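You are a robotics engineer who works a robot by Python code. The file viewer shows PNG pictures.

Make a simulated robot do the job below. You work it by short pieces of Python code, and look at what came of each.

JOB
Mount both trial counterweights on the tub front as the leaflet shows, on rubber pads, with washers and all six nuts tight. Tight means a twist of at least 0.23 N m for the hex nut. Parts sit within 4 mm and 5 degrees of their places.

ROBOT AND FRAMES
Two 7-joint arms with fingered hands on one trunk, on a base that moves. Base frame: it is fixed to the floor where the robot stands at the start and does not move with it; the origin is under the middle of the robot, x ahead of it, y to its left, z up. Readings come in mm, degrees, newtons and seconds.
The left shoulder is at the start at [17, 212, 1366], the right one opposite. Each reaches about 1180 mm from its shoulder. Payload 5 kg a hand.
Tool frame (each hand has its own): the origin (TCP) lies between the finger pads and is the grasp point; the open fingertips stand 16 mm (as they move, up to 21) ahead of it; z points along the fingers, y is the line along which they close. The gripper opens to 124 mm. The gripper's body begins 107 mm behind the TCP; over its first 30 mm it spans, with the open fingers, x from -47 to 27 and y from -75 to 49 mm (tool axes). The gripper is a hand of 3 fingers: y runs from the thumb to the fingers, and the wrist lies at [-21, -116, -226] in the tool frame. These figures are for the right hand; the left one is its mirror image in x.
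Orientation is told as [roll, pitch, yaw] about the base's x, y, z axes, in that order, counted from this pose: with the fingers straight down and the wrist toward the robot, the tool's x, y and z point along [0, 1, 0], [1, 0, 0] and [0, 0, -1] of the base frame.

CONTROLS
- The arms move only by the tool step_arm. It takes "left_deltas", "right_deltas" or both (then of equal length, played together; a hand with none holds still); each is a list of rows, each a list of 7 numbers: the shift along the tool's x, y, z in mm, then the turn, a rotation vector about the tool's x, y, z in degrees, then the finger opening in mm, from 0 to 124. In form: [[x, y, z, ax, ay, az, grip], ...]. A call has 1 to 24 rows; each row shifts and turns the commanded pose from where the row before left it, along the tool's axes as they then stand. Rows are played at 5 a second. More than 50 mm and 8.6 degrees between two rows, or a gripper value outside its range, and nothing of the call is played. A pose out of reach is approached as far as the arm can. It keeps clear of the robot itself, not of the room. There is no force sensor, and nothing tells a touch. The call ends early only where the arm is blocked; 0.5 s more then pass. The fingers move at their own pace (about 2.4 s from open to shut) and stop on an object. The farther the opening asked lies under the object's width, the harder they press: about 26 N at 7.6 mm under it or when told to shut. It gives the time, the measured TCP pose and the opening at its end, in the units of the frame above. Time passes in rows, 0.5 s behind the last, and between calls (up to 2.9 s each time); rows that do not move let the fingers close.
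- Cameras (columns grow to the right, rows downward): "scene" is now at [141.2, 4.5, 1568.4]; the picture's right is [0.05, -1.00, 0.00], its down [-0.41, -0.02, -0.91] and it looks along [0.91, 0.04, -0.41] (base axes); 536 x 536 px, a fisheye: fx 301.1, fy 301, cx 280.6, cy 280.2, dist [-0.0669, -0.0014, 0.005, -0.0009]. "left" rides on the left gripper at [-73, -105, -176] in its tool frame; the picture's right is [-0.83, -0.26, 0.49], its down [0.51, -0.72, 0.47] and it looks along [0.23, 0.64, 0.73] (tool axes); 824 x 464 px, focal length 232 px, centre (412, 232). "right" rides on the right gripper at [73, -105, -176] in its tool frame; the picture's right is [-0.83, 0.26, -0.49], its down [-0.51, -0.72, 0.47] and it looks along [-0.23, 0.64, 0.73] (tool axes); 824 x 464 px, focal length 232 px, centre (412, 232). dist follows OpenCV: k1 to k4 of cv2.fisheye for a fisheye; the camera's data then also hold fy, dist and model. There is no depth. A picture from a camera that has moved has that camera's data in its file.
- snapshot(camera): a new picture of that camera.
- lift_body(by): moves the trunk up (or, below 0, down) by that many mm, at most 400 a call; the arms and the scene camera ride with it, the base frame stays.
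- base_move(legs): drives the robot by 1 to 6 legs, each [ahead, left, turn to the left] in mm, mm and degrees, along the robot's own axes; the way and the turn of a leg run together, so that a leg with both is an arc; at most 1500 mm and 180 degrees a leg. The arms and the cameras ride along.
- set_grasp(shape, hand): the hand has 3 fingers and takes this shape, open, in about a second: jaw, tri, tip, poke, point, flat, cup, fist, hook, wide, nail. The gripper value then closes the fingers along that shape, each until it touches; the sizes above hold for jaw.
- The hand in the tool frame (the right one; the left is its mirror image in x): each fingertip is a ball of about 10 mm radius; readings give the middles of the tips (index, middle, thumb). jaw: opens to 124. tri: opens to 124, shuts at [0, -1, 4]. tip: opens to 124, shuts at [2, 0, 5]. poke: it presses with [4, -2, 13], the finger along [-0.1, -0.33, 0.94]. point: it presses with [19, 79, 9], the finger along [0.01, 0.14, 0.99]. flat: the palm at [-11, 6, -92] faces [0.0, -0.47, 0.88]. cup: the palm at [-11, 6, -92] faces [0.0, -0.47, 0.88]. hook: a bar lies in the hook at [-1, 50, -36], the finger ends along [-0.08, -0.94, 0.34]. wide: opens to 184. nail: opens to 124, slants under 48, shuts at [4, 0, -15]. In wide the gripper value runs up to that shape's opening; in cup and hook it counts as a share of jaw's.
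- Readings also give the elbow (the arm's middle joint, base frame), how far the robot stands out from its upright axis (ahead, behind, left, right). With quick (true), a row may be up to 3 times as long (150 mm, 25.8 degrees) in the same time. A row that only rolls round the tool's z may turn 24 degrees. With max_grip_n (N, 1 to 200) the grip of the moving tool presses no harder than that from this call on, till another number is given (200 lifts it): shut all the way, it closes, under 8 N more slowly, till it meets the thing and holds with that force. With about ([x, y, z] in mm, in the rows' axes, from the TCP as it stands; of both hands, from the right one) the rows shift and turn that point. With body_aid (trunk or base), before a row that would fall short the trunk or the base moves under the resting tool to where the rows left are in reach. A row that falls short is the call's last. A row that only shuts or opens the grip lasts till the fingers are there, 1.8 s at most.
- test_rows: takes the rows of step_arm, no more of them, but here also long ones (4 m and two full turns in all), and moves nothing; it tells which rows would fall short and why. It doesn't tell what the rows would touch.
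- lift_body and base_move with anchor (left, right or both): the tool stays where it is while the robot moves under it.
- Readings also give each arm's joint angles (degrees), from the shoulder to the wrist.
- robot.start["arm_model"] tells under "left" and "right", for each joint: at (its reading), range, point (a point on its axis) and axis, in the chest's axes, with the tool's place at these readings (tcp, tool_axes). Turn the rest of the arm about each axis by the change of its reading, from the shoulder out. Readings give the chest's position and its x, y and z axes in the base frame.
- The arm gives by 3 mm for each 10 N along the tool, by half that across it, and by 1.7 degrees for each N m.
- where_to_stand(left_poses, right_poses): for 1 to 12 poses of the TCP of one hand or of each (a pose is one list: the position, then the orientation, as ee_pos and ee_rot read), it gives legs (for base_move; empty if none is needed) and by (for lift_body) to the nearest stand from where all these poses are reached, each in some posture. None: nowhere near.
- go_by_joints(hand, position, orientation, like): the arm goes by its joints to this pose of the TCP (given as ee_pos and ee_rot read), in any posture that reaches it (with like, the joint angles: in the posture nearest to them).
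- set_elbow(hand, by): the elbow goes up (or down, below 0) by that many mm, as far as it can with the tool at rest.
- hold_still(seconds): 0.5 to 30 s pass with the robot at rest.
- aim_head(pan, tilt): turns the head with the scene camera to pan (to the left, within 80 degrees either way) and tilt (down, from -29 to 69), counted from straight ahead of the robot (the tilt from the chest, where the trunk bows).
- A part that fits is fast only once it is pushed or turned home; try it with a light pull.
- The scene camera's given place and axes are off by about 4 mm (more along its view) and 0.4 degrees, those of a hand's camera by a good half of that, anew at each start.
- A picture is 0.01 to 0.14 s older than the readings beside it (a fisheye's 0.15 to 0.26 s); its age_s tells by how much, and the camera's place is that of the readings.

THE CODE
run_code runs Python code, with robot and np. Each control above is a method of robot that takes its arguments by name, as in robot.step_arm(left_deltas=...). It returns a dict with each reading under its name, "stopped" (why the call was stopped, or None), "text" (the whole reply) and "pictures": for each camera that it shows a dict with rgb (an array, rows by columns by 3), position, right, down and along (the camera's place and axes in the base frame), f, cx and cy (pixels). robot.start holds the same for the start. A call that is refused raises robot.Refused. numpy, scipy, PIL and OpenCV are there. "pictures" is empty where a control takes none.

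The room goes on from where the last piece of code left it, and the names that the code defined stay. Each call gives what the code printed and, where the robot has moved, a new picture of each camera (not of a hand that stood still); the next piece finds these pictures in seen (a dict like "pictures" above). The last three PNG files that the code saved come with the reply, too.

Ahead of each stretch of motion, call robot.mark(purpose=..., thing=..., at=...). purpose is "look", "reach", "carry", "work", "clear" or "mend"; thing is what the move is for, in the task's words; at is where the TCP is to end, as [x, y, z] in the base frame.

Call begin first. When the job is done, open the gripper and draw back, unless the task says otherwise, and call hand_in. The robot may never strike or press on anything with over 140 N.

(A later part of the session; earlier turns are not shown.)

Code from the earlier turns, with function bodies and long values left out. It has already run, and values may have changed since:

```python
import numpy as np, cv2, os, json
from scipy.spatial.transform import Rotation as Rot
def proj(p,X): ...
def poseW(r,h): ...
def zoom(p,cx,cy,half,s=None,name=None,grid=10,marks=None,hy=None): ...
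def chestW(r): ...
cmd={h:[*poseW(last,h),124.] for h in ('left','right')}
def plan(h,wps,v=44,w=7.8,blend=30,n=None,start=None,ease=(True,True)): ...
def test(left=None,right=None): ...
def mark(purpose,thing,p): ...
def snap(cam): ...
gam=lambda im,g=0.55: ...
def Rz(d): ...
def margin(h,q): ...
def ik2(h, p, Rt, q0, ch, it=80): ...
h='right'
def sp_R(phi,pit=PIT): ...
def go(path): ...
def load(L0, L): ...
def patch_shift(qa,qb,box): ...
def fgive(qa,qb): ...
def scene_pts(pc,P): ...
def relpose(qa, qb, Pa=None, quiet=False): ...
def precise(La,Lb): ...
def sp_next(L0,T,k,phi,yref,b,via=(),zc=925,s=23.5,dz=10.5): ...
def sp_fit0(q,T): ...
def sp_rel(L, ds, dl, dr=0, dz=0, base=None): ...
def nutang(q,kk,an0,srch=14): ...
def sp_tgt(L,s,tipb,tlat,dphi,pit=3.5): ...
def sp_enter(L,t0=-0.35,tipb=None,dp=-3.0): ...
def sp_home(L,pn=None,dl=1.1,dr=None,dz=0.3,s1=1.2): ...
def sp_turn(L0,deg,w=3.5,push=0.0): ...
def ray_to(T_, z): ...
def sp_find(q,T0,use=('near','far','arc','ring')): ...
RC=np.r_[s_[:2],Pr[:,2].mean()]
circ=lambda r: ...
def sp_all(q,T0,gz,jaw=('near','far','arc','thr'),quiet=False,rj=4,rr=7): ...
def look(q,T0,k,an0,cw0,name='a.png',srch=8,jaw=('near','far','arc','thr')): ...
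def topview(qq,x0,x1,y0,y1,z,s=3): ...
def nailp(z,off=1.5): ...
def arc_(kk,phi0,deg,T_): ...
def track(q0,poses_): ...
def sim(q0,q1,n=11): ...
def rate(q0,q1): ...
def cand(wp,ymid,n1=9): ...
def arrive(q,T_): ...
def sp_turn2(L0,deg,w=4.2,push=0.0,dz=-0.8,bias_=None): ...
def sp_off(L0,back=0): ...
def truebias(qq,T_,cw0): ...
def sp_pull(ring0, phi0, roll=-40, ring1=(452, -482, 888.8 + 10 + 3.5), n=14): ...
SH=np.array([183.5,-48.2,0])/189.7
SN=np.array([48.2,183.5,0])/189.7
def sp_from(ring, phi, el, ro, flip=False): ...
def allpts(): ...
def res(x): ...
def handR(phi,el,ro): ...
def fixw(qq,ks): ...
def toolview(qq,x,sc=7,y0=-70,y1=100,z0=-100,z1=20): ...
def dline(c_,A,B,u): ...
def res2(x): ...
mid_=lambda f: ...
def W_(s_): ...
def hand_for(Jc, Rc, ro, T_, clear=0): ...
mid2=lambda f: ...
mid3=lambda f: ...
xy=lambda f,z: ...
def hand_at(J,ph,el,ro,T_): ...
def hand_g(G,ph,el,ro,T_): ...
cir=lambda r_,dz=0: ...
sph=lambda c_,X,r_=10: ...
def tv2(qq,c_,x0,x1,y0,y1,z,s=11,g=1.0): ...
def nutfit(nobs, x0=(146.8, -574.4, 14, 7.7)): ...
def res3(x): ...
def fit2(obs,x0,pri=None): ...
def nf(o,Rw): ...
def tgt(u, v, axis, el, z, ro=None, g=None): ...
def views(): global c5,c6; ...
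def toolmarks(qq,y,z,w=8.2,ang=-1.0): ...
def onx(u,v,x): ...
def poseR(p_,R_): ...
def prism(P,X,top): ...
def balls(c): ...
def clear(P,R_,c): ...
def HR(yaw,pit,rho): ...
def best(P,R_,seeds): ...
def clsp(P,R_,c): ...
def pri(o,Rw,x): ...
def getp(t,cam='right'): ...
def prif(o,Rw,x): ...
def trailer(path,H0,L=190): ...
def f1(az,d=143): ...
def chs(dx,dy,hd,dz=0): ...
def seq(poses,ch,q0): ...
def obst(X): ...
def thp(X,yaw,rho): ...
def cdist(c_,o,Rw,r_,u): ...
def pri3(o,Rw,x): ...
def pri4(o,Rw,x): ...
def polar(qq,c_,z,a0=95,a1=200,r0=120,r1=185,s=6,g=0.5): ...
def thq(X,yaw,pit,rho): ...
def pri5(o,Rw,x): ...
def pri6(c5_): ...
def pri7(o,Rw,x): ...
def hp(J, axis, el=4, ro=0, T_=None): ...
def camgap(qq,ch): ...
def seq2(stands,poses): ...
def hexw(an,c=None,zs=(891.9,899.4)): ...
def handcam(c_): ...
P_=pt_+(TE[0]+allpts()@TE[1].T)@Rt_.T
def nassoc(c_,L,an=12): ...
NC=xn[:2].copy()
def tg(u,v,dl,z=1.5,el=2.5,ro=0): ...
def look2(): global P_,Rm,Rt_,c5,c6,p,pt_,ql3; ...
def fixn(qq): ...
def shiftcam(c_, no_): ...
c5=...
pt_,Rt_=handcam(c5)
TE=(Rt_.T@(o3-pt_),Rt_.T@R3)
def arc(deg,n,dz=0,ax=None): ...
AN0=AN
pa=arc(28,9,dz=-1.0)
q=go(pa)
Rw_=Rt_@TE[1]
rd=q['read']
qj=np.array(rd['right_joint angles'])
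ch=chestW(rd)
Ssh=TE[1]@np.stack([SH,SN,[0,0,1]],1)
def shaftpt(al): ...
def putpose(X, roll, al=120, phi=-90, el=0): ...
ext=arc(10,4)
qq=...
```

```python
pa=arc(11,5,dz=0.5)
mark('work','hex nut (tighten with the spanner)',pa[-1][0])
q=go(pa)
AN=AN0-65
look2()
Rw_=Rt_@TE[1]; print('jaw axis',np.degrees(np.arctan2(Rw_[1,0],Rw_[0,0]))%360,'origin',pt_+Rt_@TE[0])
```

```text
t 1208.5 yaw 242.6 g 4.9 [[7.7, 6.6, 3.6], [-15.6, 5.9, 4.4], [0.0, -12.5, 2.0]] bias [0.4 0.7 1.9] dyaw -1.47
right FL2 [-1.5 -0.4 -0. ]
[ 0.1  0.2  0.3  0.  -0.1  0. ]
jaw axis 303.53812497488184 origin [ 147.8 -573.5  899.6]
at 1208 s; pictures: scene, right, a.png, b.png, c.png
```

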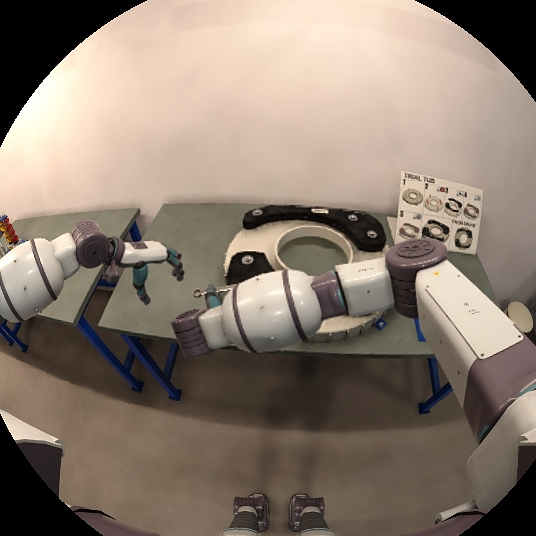

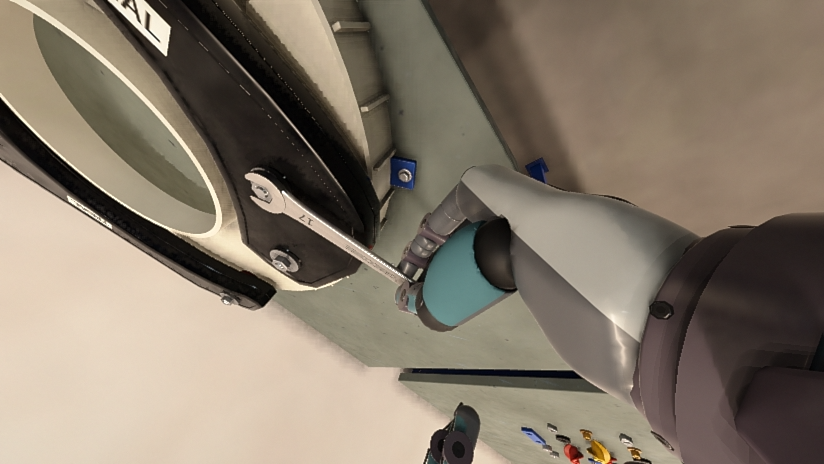

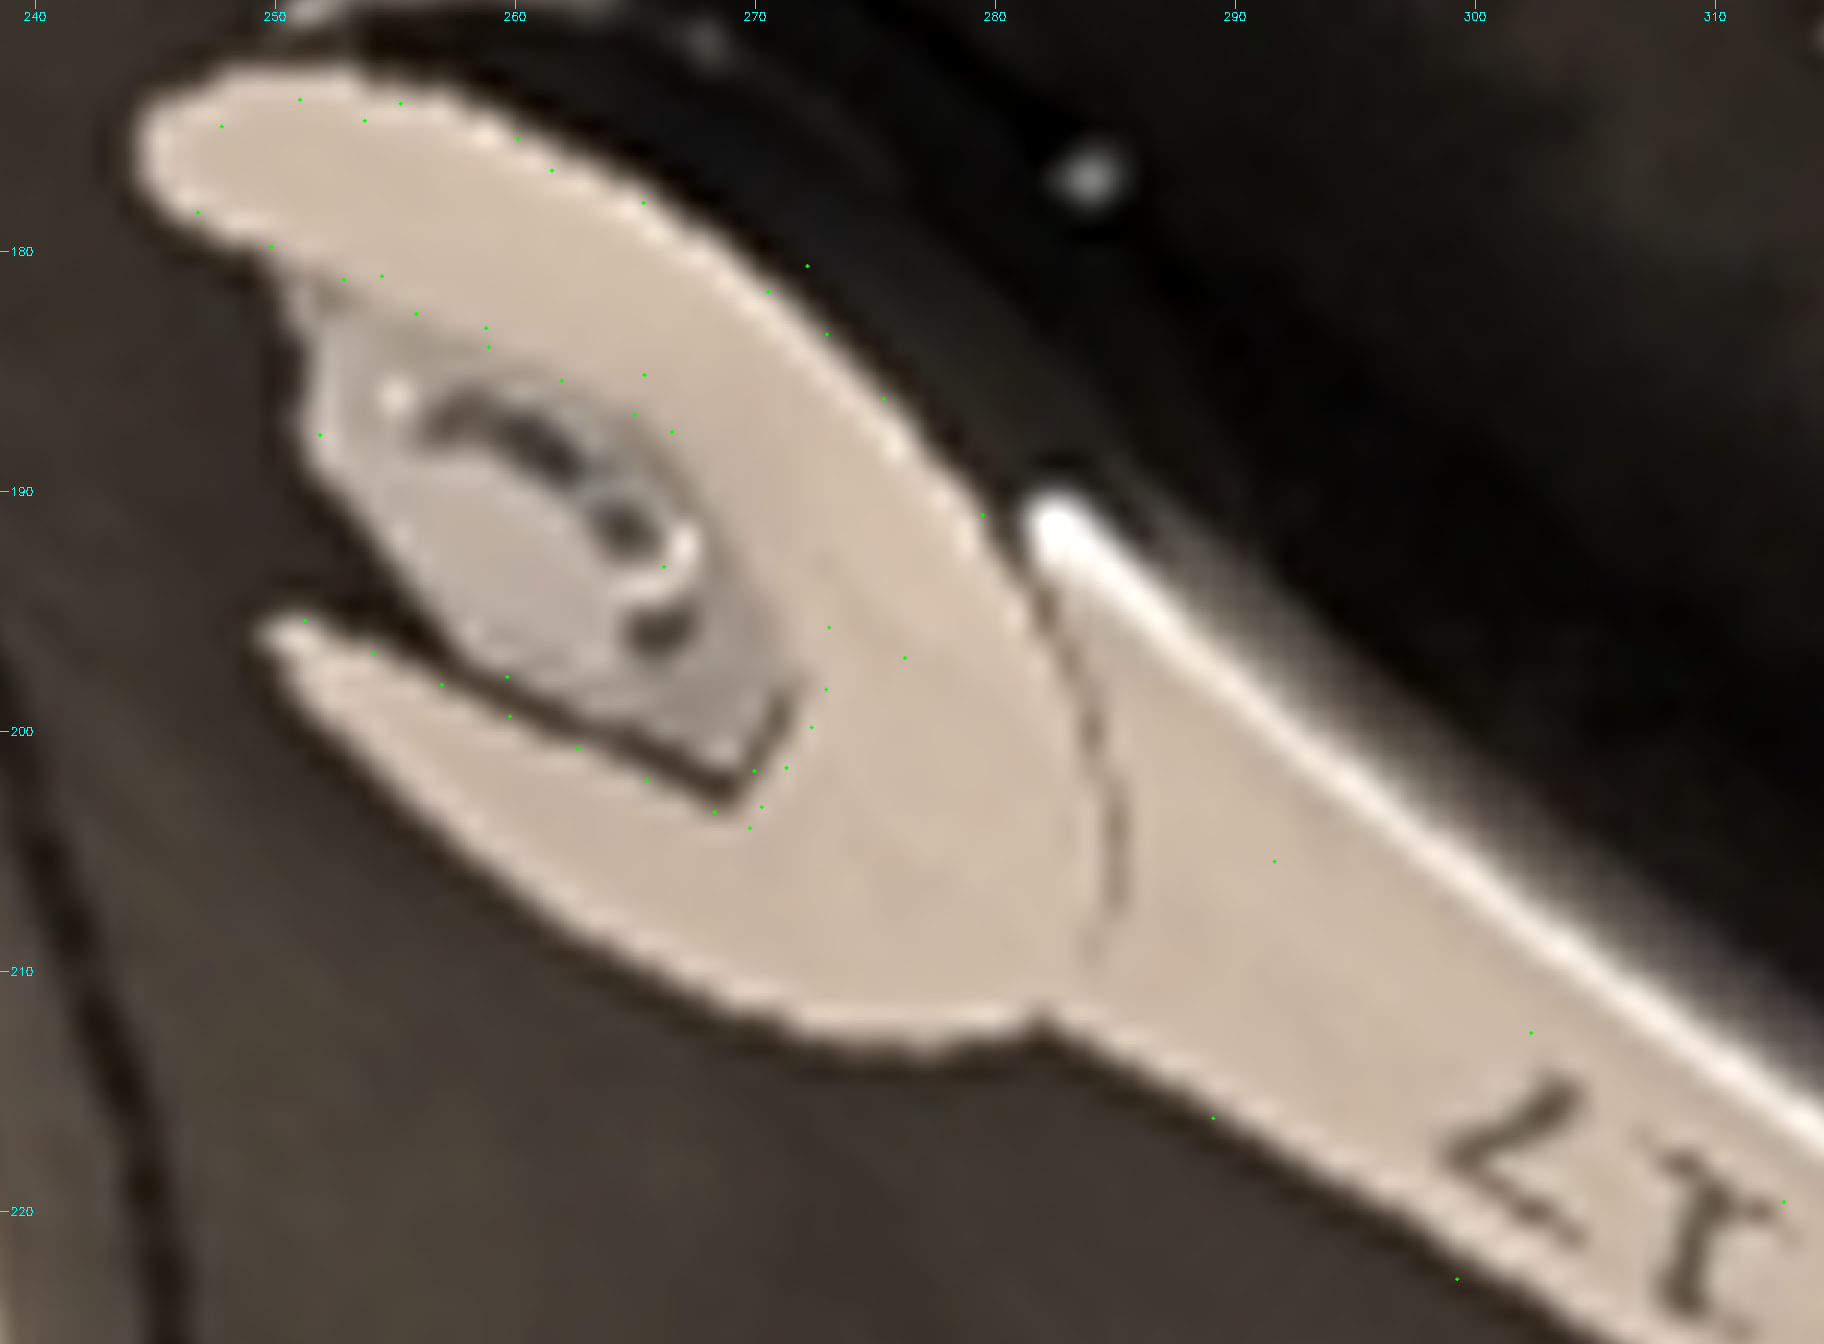

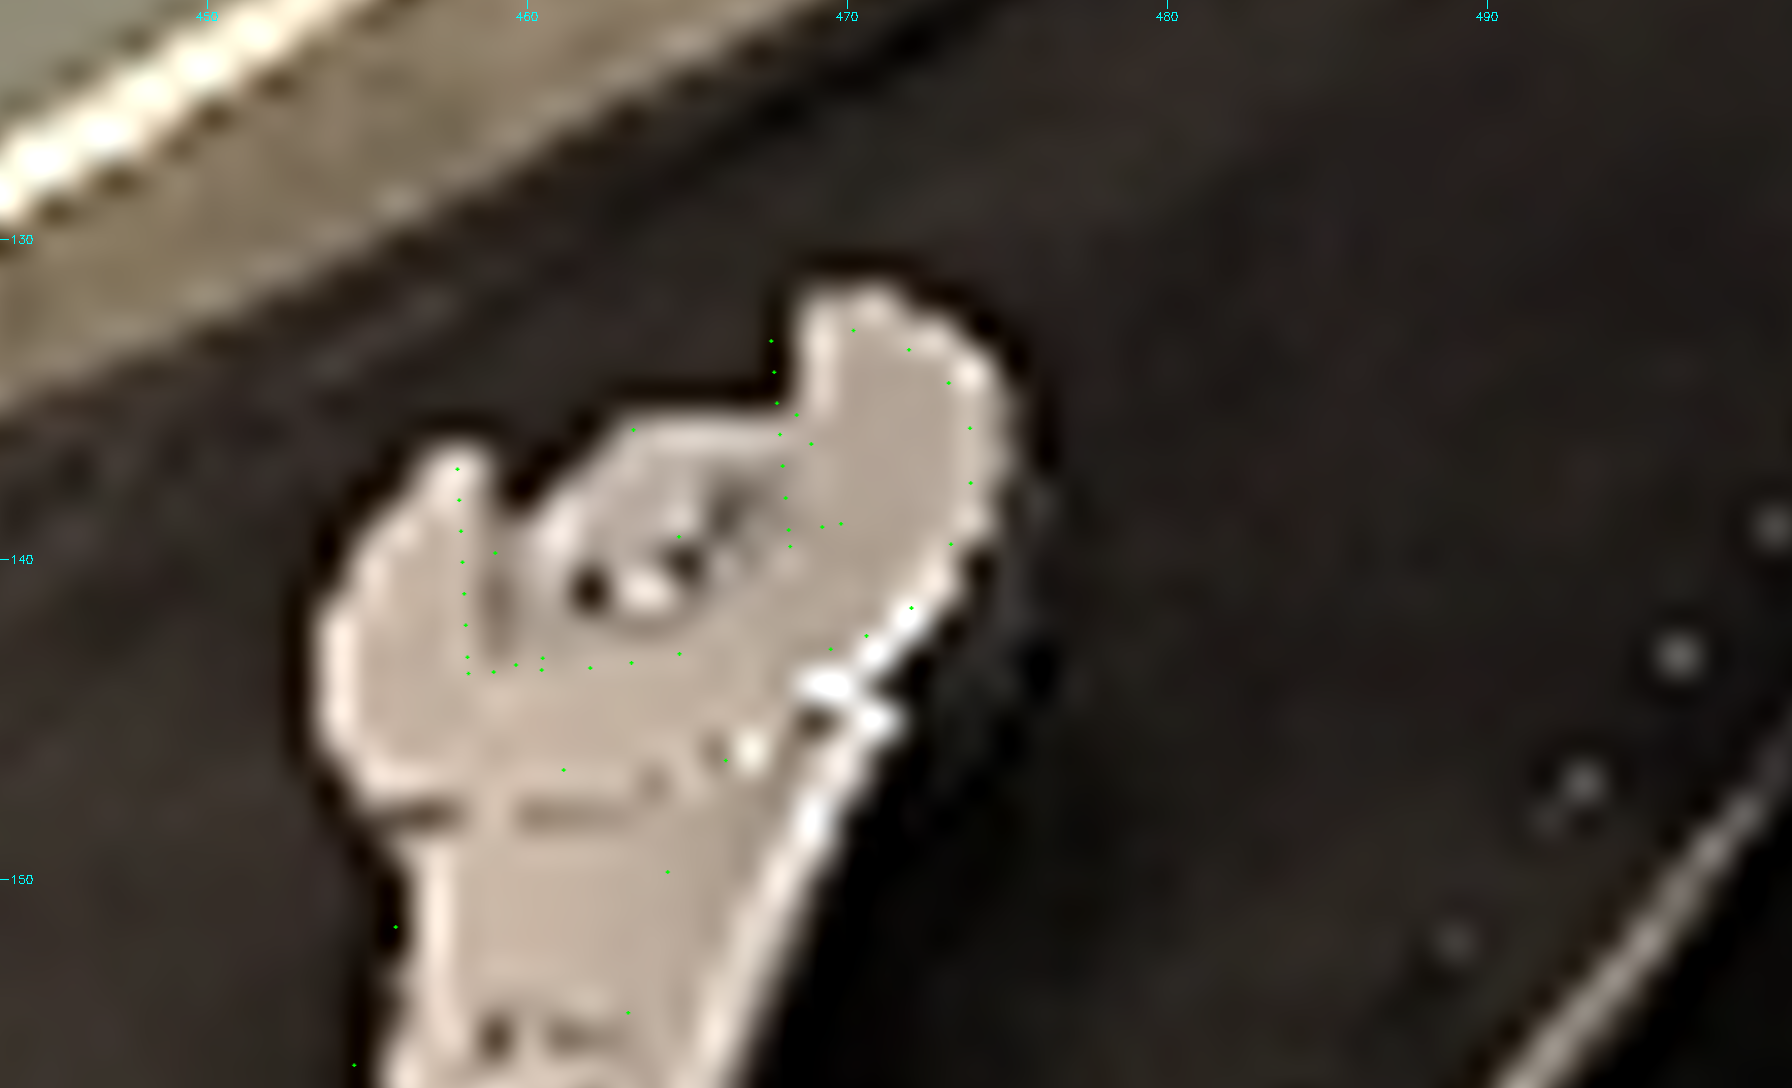

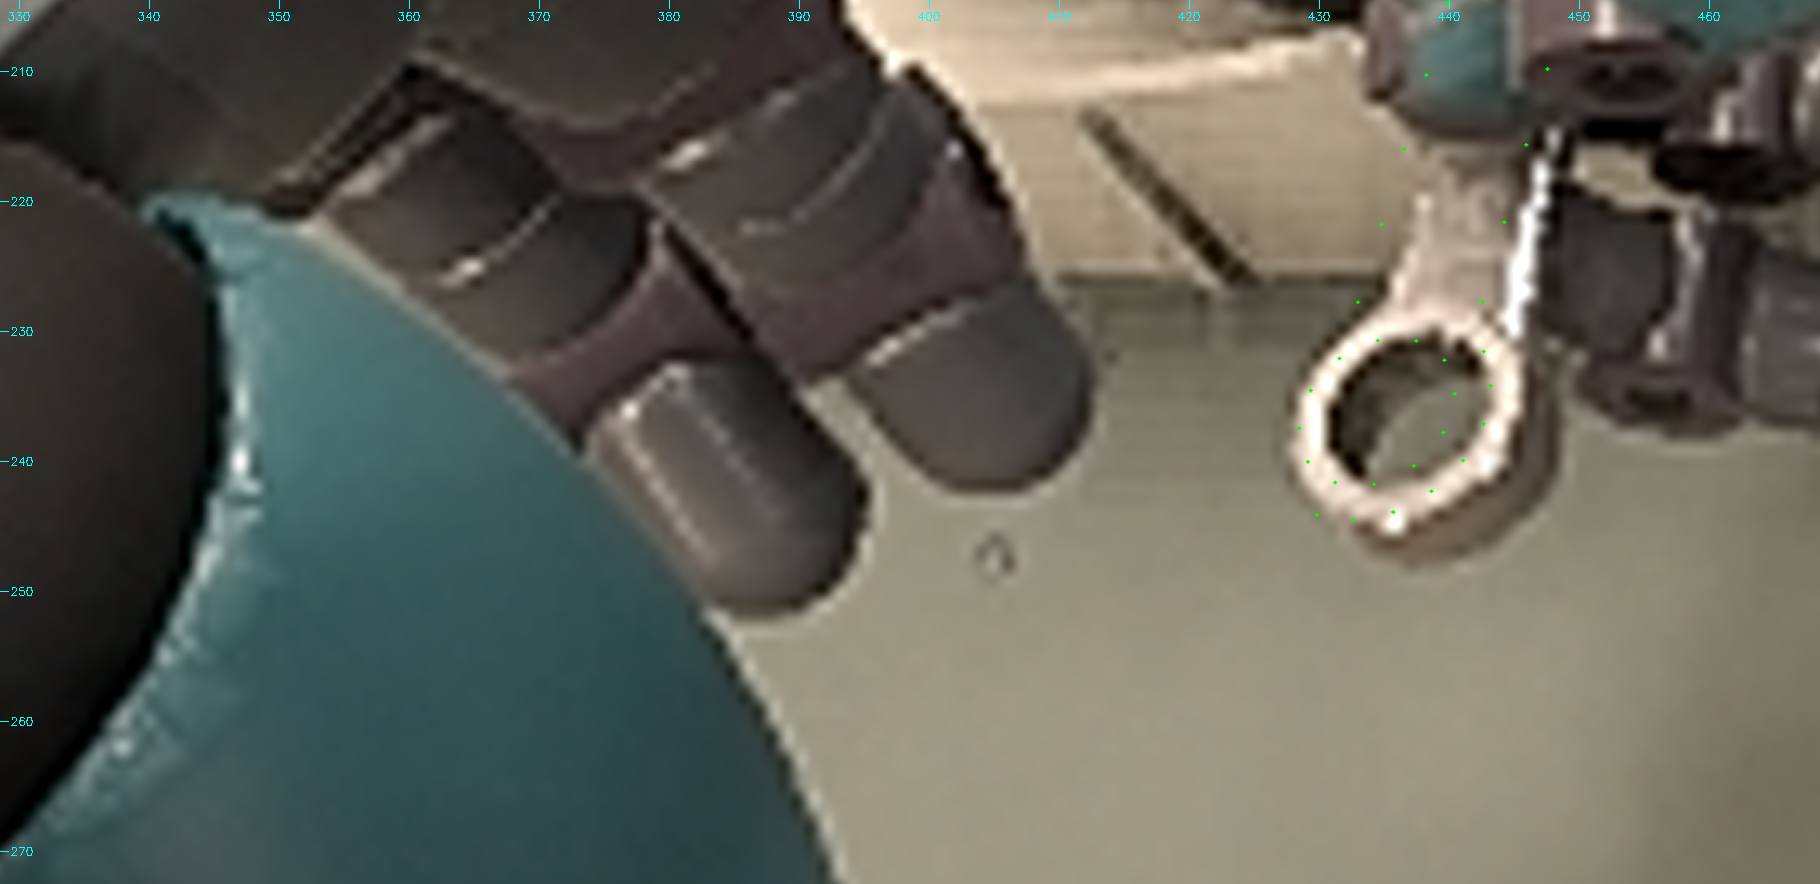

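```python
rd=q['read']; qj=np.array(rd['right_joint angles']); ch=chestW(rd)
pl,Rl=poseW(rd,'left'); tipsL=[pl+Rl@np.array(t_) for t_ in rd['left_fingertips']]; print(np.array(tipsL))
ease=arc(-3,2)
P1,R1,_=ease[-1]; ud=Rz(307)[:,0]
off=plan(h,[(P1-ud*27+[0,0,1.5],R1,0),(P1-ud*30+[0,0,22],R1,0)],v=10,blend=8,start=ease[-1],ease=(True,False))
P2,R2,_=off[-1]
wp=[(*putpose([72,-520,940],0,phi=-68),0),(*putpose([55,-700,955],0,phi=-76),0),(*putpose([65,-950,945],0,phi=-88),0),(*putpose([78,-1128,900],0),0),(*putpose([78,-1128,872],0),0)]
car=plan(h,wp,v=36,blend=50,start=off[-1],ease=(True,True))
pth=ease+off+car; print(len(ease),len(off),len(car))
qq=qj.copy(); ap=allpts()
for i,(P,R_,g) in enumerate(pth):
    qq,e=ik2(h,P,R_,qq,ch,it=20); S_=P+(TE[0]+ap@TE[1].T)@R_.T
    cs=min(obst(X-[0,0,7]) for X in S_[::3]); cl=min(np.linalg.norm(S_-t_,axis=1).min() for t_ in tipsL)-10
    if i%2==0: print(i,P,'marg',margin(h,qq).min().round(1),'cam',round(camgap(qq,ch)),'hand',round(clear(P,R_,4)[0]),'span',round(cs),'left',round(cl))
t=test(right=pth)
```

```text
[[  71.5 -364.8  975.4]
 [  84.3 -346.2  975.3]
 [ -12.7 -296.1  975.7]]
2 6 22
0 [  91.  -439.8  896. ] marg 32.5 cam 75 hand 35 span -5 left 63
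2 [  85.1 -438.3  896.2] marg 33.7 cam 76 hand 41 span -5 left 62
4 [  75.6 -425.6  897.1] marg 32.7 cam 75 hand 56 span -4 left 60
6 [  70.2 -418.4  909.5] marg 32.4 cam 74 hand 66 span 8 left 47
8 [  67.1 -432.6  921.5] marg 33.9 cam 73 hand 61 span 16 left 39
10 [  58.1 -495.6  934.8] marg 31.8 cam 71 hand 42 span 38 left 76
12 [  51.8 -565.2  942.5] marg 26.3 cam 69 hand 44 span 46 left 139
14 [  46.4 -635.   948.3] marg 20.7 cam 68 hand 51 span 59 left 206
16 [  45.1 -705.2  950.5] marg 16.8 cam 69 hand 54 span 67 left 275
18 [  49.1 -775.3  947.9] marg 14.9 cam 72 hand 54 span 69 left 344
20 [  53.4 -845.4  945.1] marg 14.1 cam 77 hand 54 span 80 left 414
22 [  57.8 -915.4  940.5] marg 14.6 cam 83 hand 63 span 81 left 484
24 [  62.8 -984.1  926.9] marg 17.2 cam 91 hand 76 span 73 left 554
26 [   68.2 -1052.    909.7] marg 21.3 cam 98 hand 72 span 94 left 623
28 [   72.1 -1102.4   881.2] marg 26.7 cam 102 hand 44 span 93 left 676
30 rows: every row is in reach
right fingertips at the last pose, as now bent (base frame): [[1337.0, -894.0, 864.0], [1322.0, -876.0, 862.0], [1330.0, -886.0, 883.0]]
at 1208 s; pictures: scene
```

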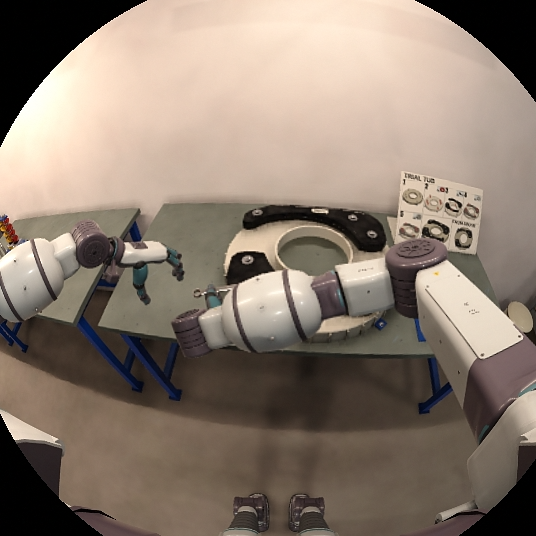

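```python
mark('clear','spanner (off the last hex nut)',off[-1][0])
q=go(ease+off)
look2()
u=proj(c5,np.r_[NC,897]); zoom(gam(q['rgb'],0.9),u[0],u[1],22,40,'a.png',hy=18,marks=proj(c5,hexw(AN)))
u=proj(c5,pt_+Rt_@TE[0]); zoom(gam(q['rgb'],0.9),u[0]+60,u[1]+40,110,8,'c.png',hy=80,marks=proj(c5,P_))
```

```text
t 1210.4 yaw 245.6 g 4.9 [[8.2, 7.7, 3.5], [-16.2, 5.6, 2.7], [0.0, -12.5, 2.0]] bias [0.9 0.6 2. ] dyaw 1.58
right FL2 [-1.3 -0.1 -0. ]
[ 0.1  0.   0.3  0.  -0.   0. ]
at 1210 s; pictures: scene, right, b.png, a.png, c.png
```

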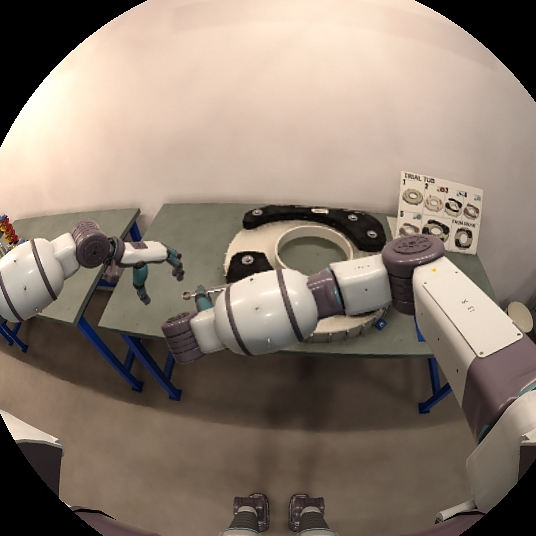

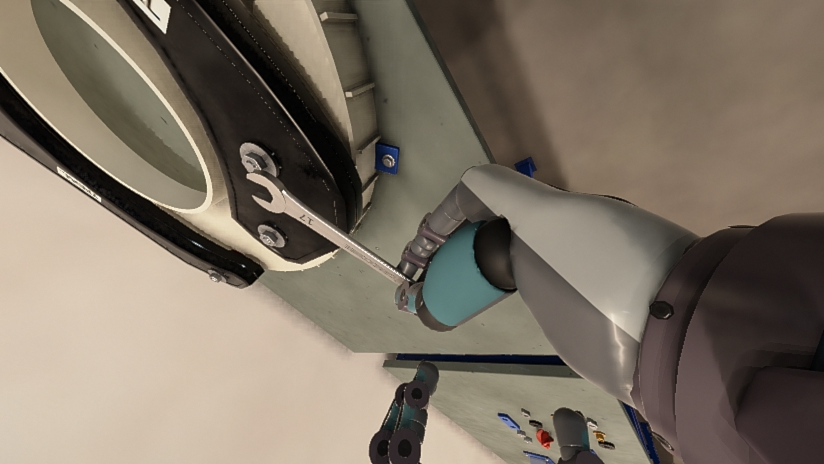

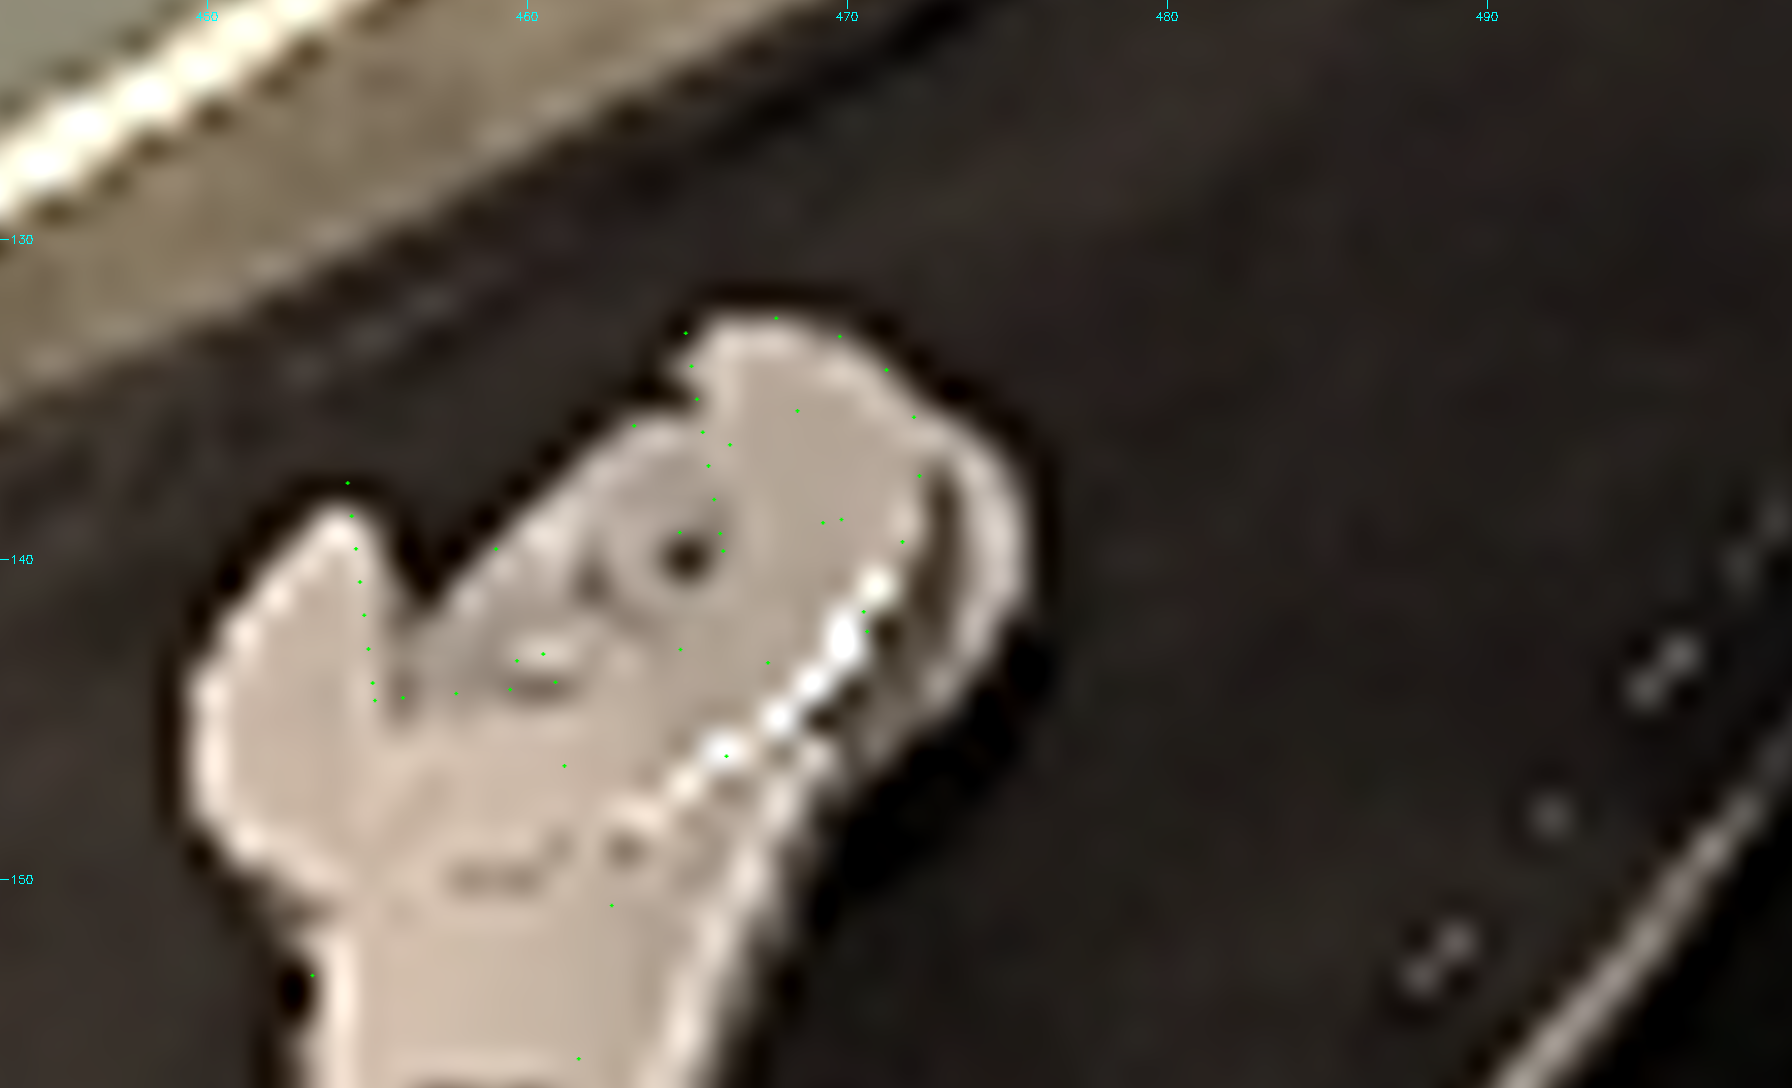

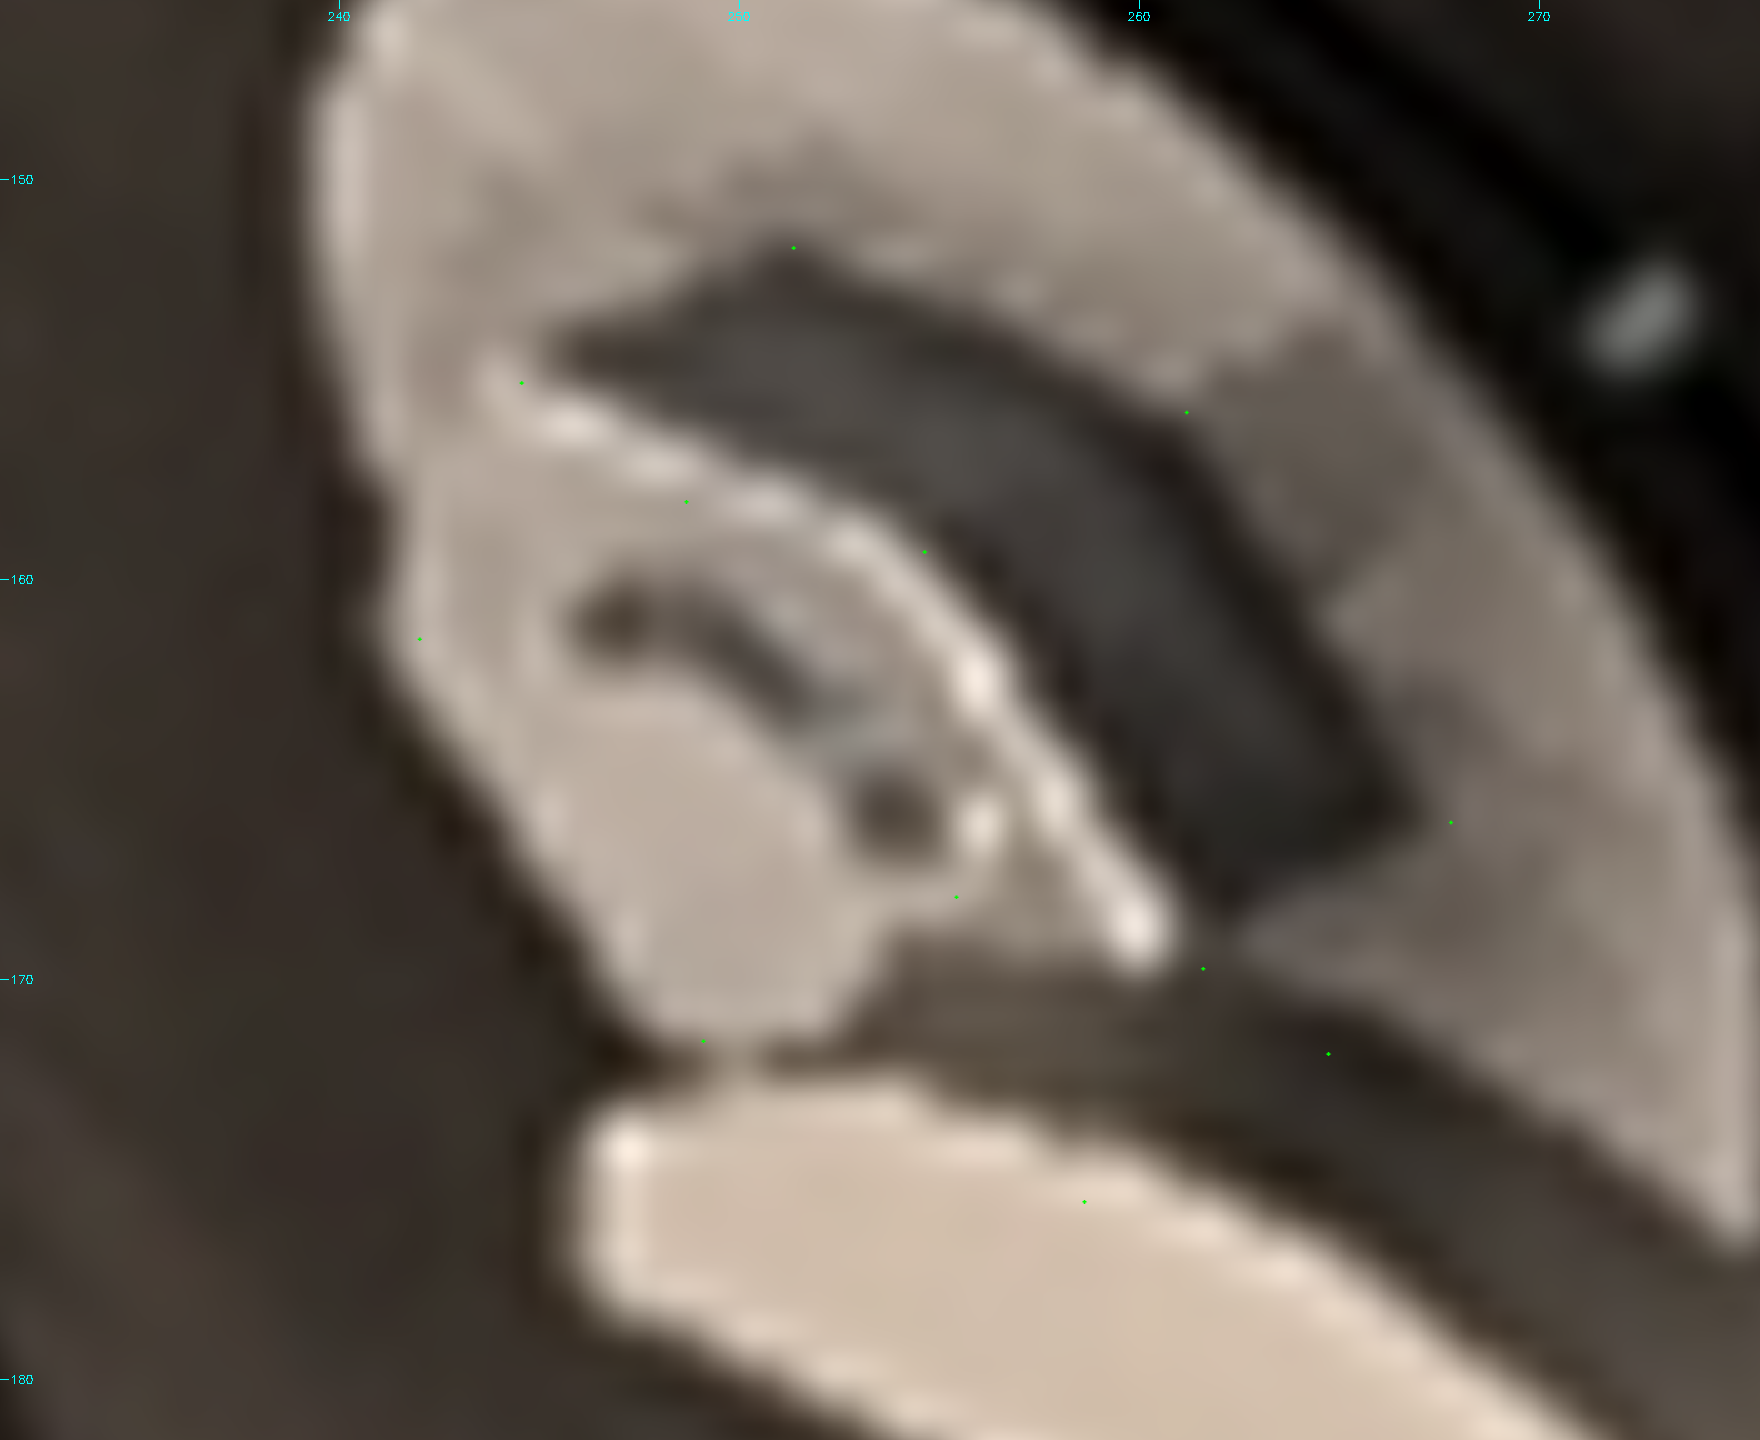

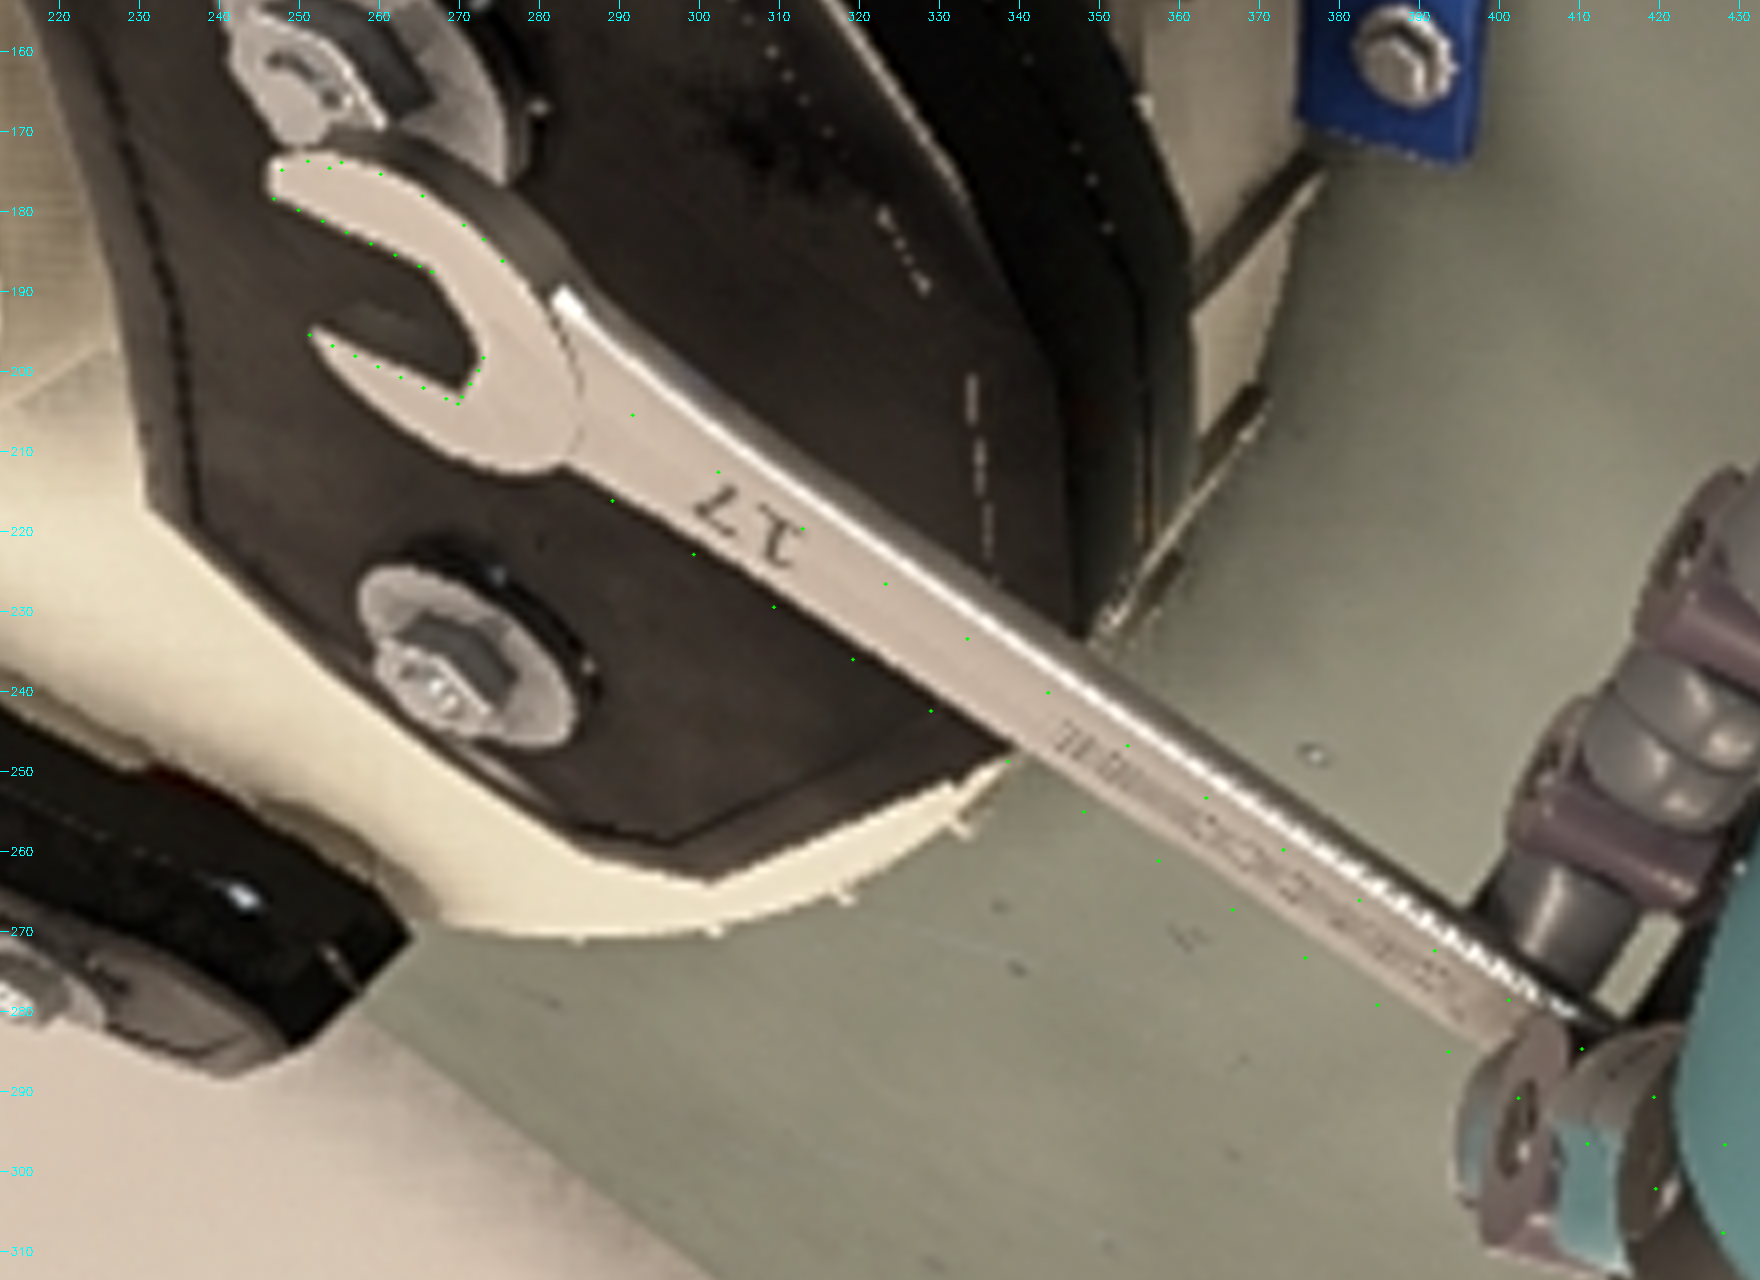

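```python
car=plan(h,wp,v=36,blend=50)
t=test(right=car)
mark('carry','spanner (back to its rests)',car[-1][0])
q=go(car)
rd=q['read']; print(rd['right_joint angles'], poseW(rd,h)[0])
pt_,Rt_=handcam(q); P_=pt_+(TE[0]+allpts()@TE[1].T)@Rt_.T
zoom(gam(q['rgb'],0.9),340,190,150,6,'c.png',hy=120,marks=proj(q,P_))
```

```text
22 rows: every row is in reach
right fingertips at the last pose, as now bent (base frame): [[1337.0, -894.0, 862.0], [1321.0, -876.0, 862.0], [1330.0, -886.0, 882.0]]
t 1215.2 yaw 233.1 g 4.5 [[8.2, 7.7, 3.5], [-16.1, 6.1, 4.0], [0.6, -13.1, 1.2]] bias [ 1.1 -1.1  0.5] dyaw 2.07
[80.9, 74.4, -122.7, 115.7, -9.1, -48.9, -75.8] [   73.2 -1103.5   869.3]
at 1215 s; pictures: scene, right, c.png
```

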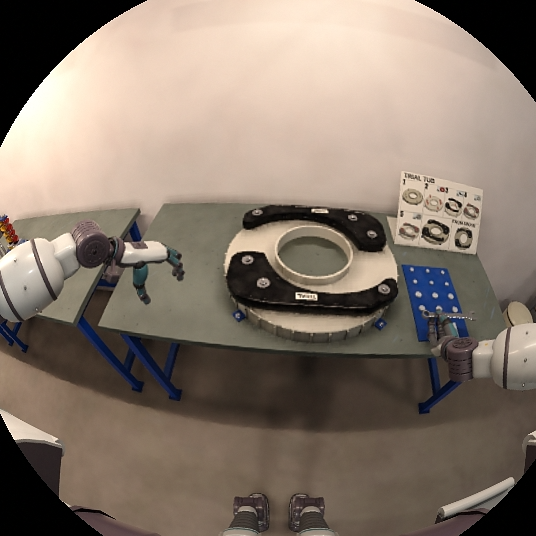

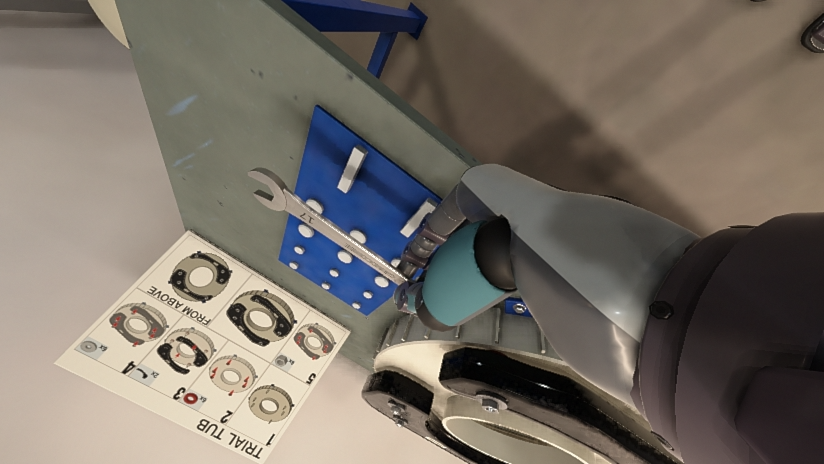

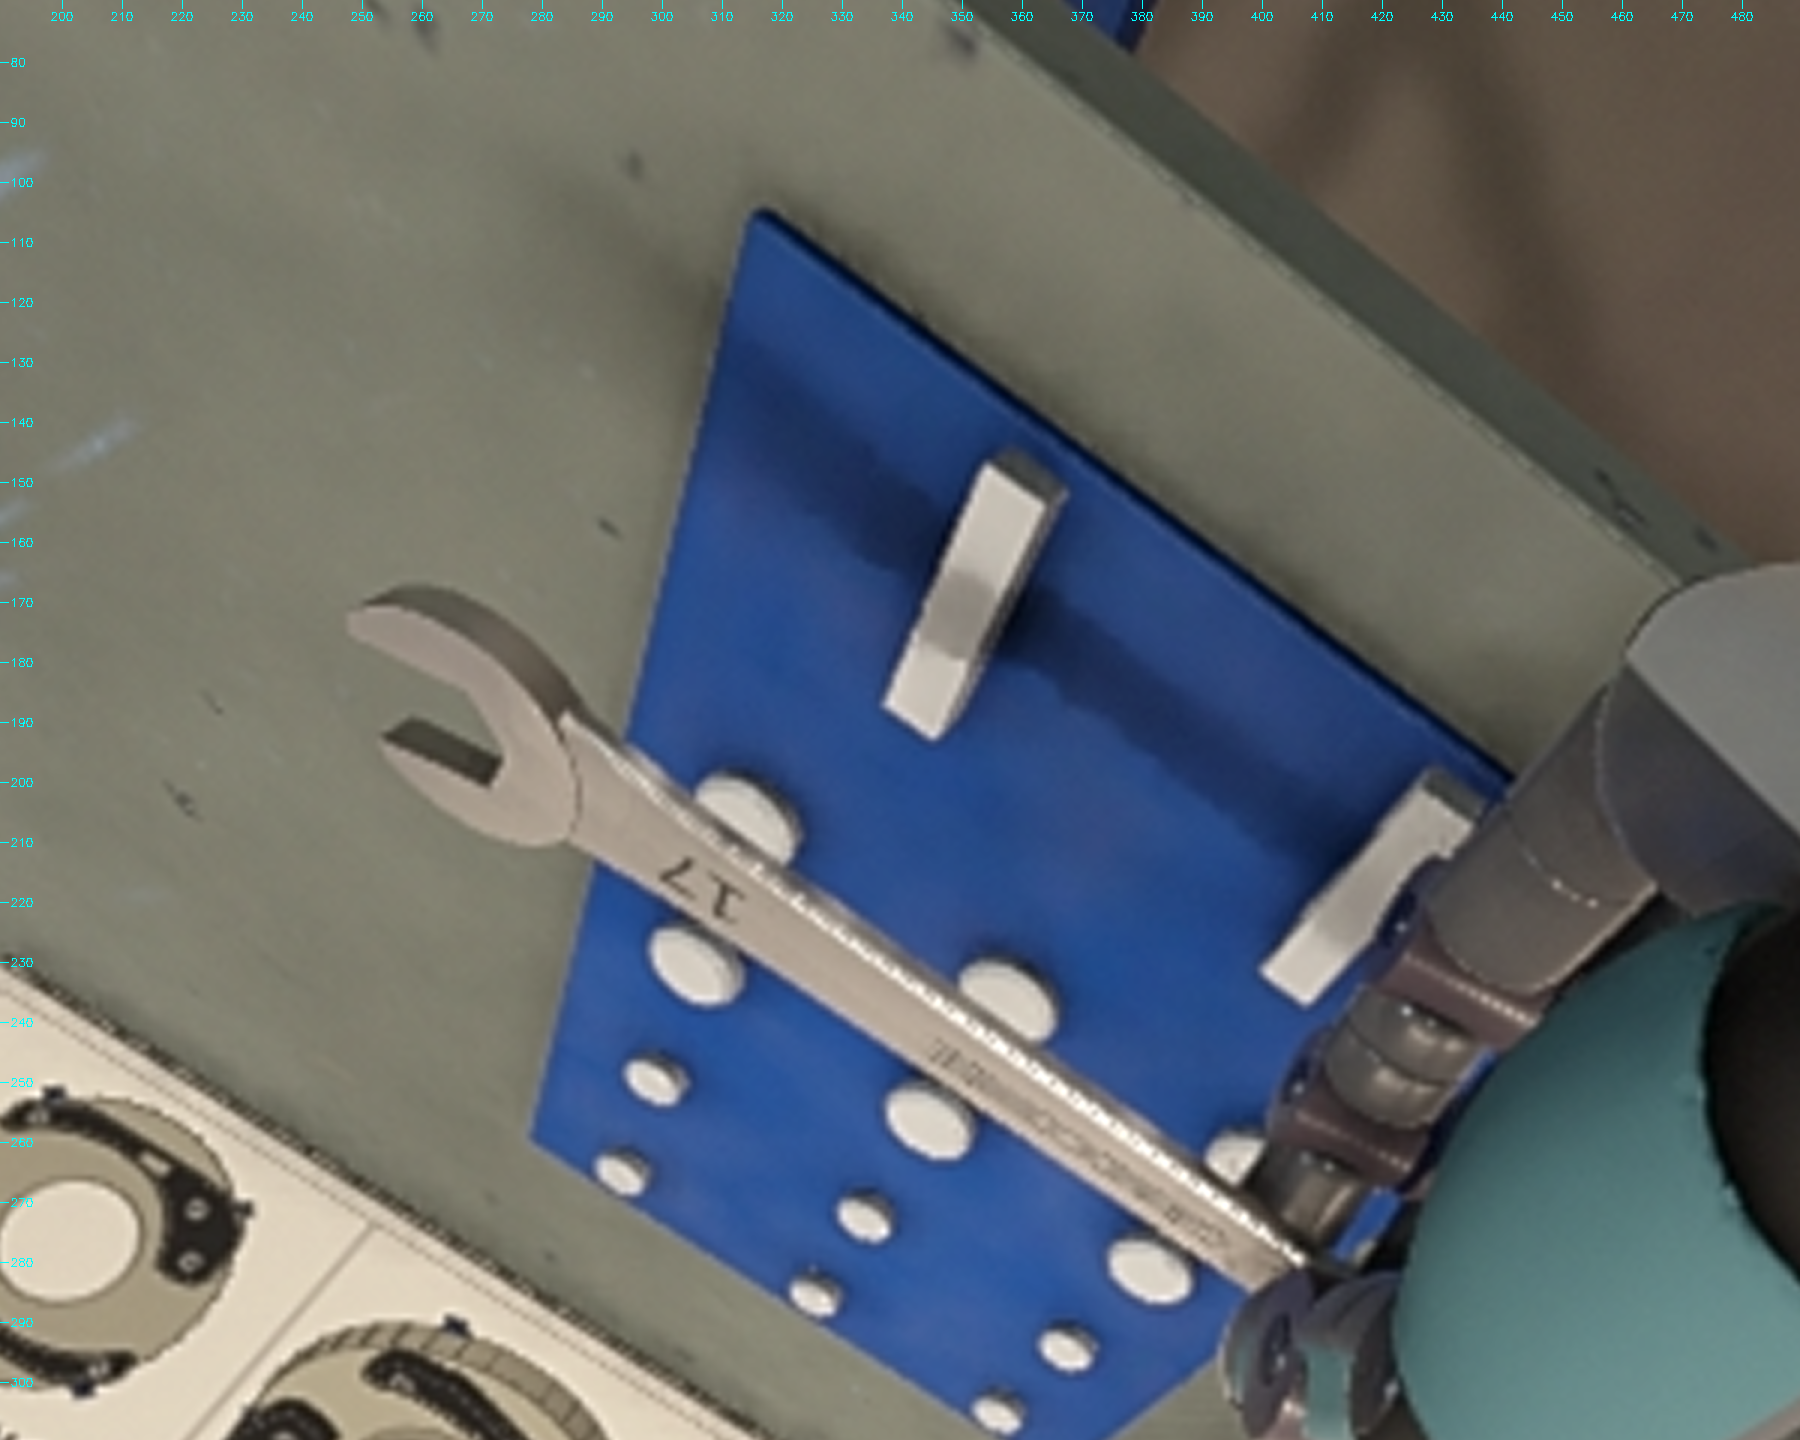

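```python
zoom(gam(q['rgb'],0.9),385,190,62,15,'a.png',hy=52)
zoom(gam(q['rgb'],0.9),280,195,40,22,'b.png',hy=32)
qs=snap('scene'); zoom(gam(qs['rgb'],0.9),440,305,45,18,'c.png',hy=45)
```

```text
at 1215 s; pictures: a.png, b.png, c.png
```

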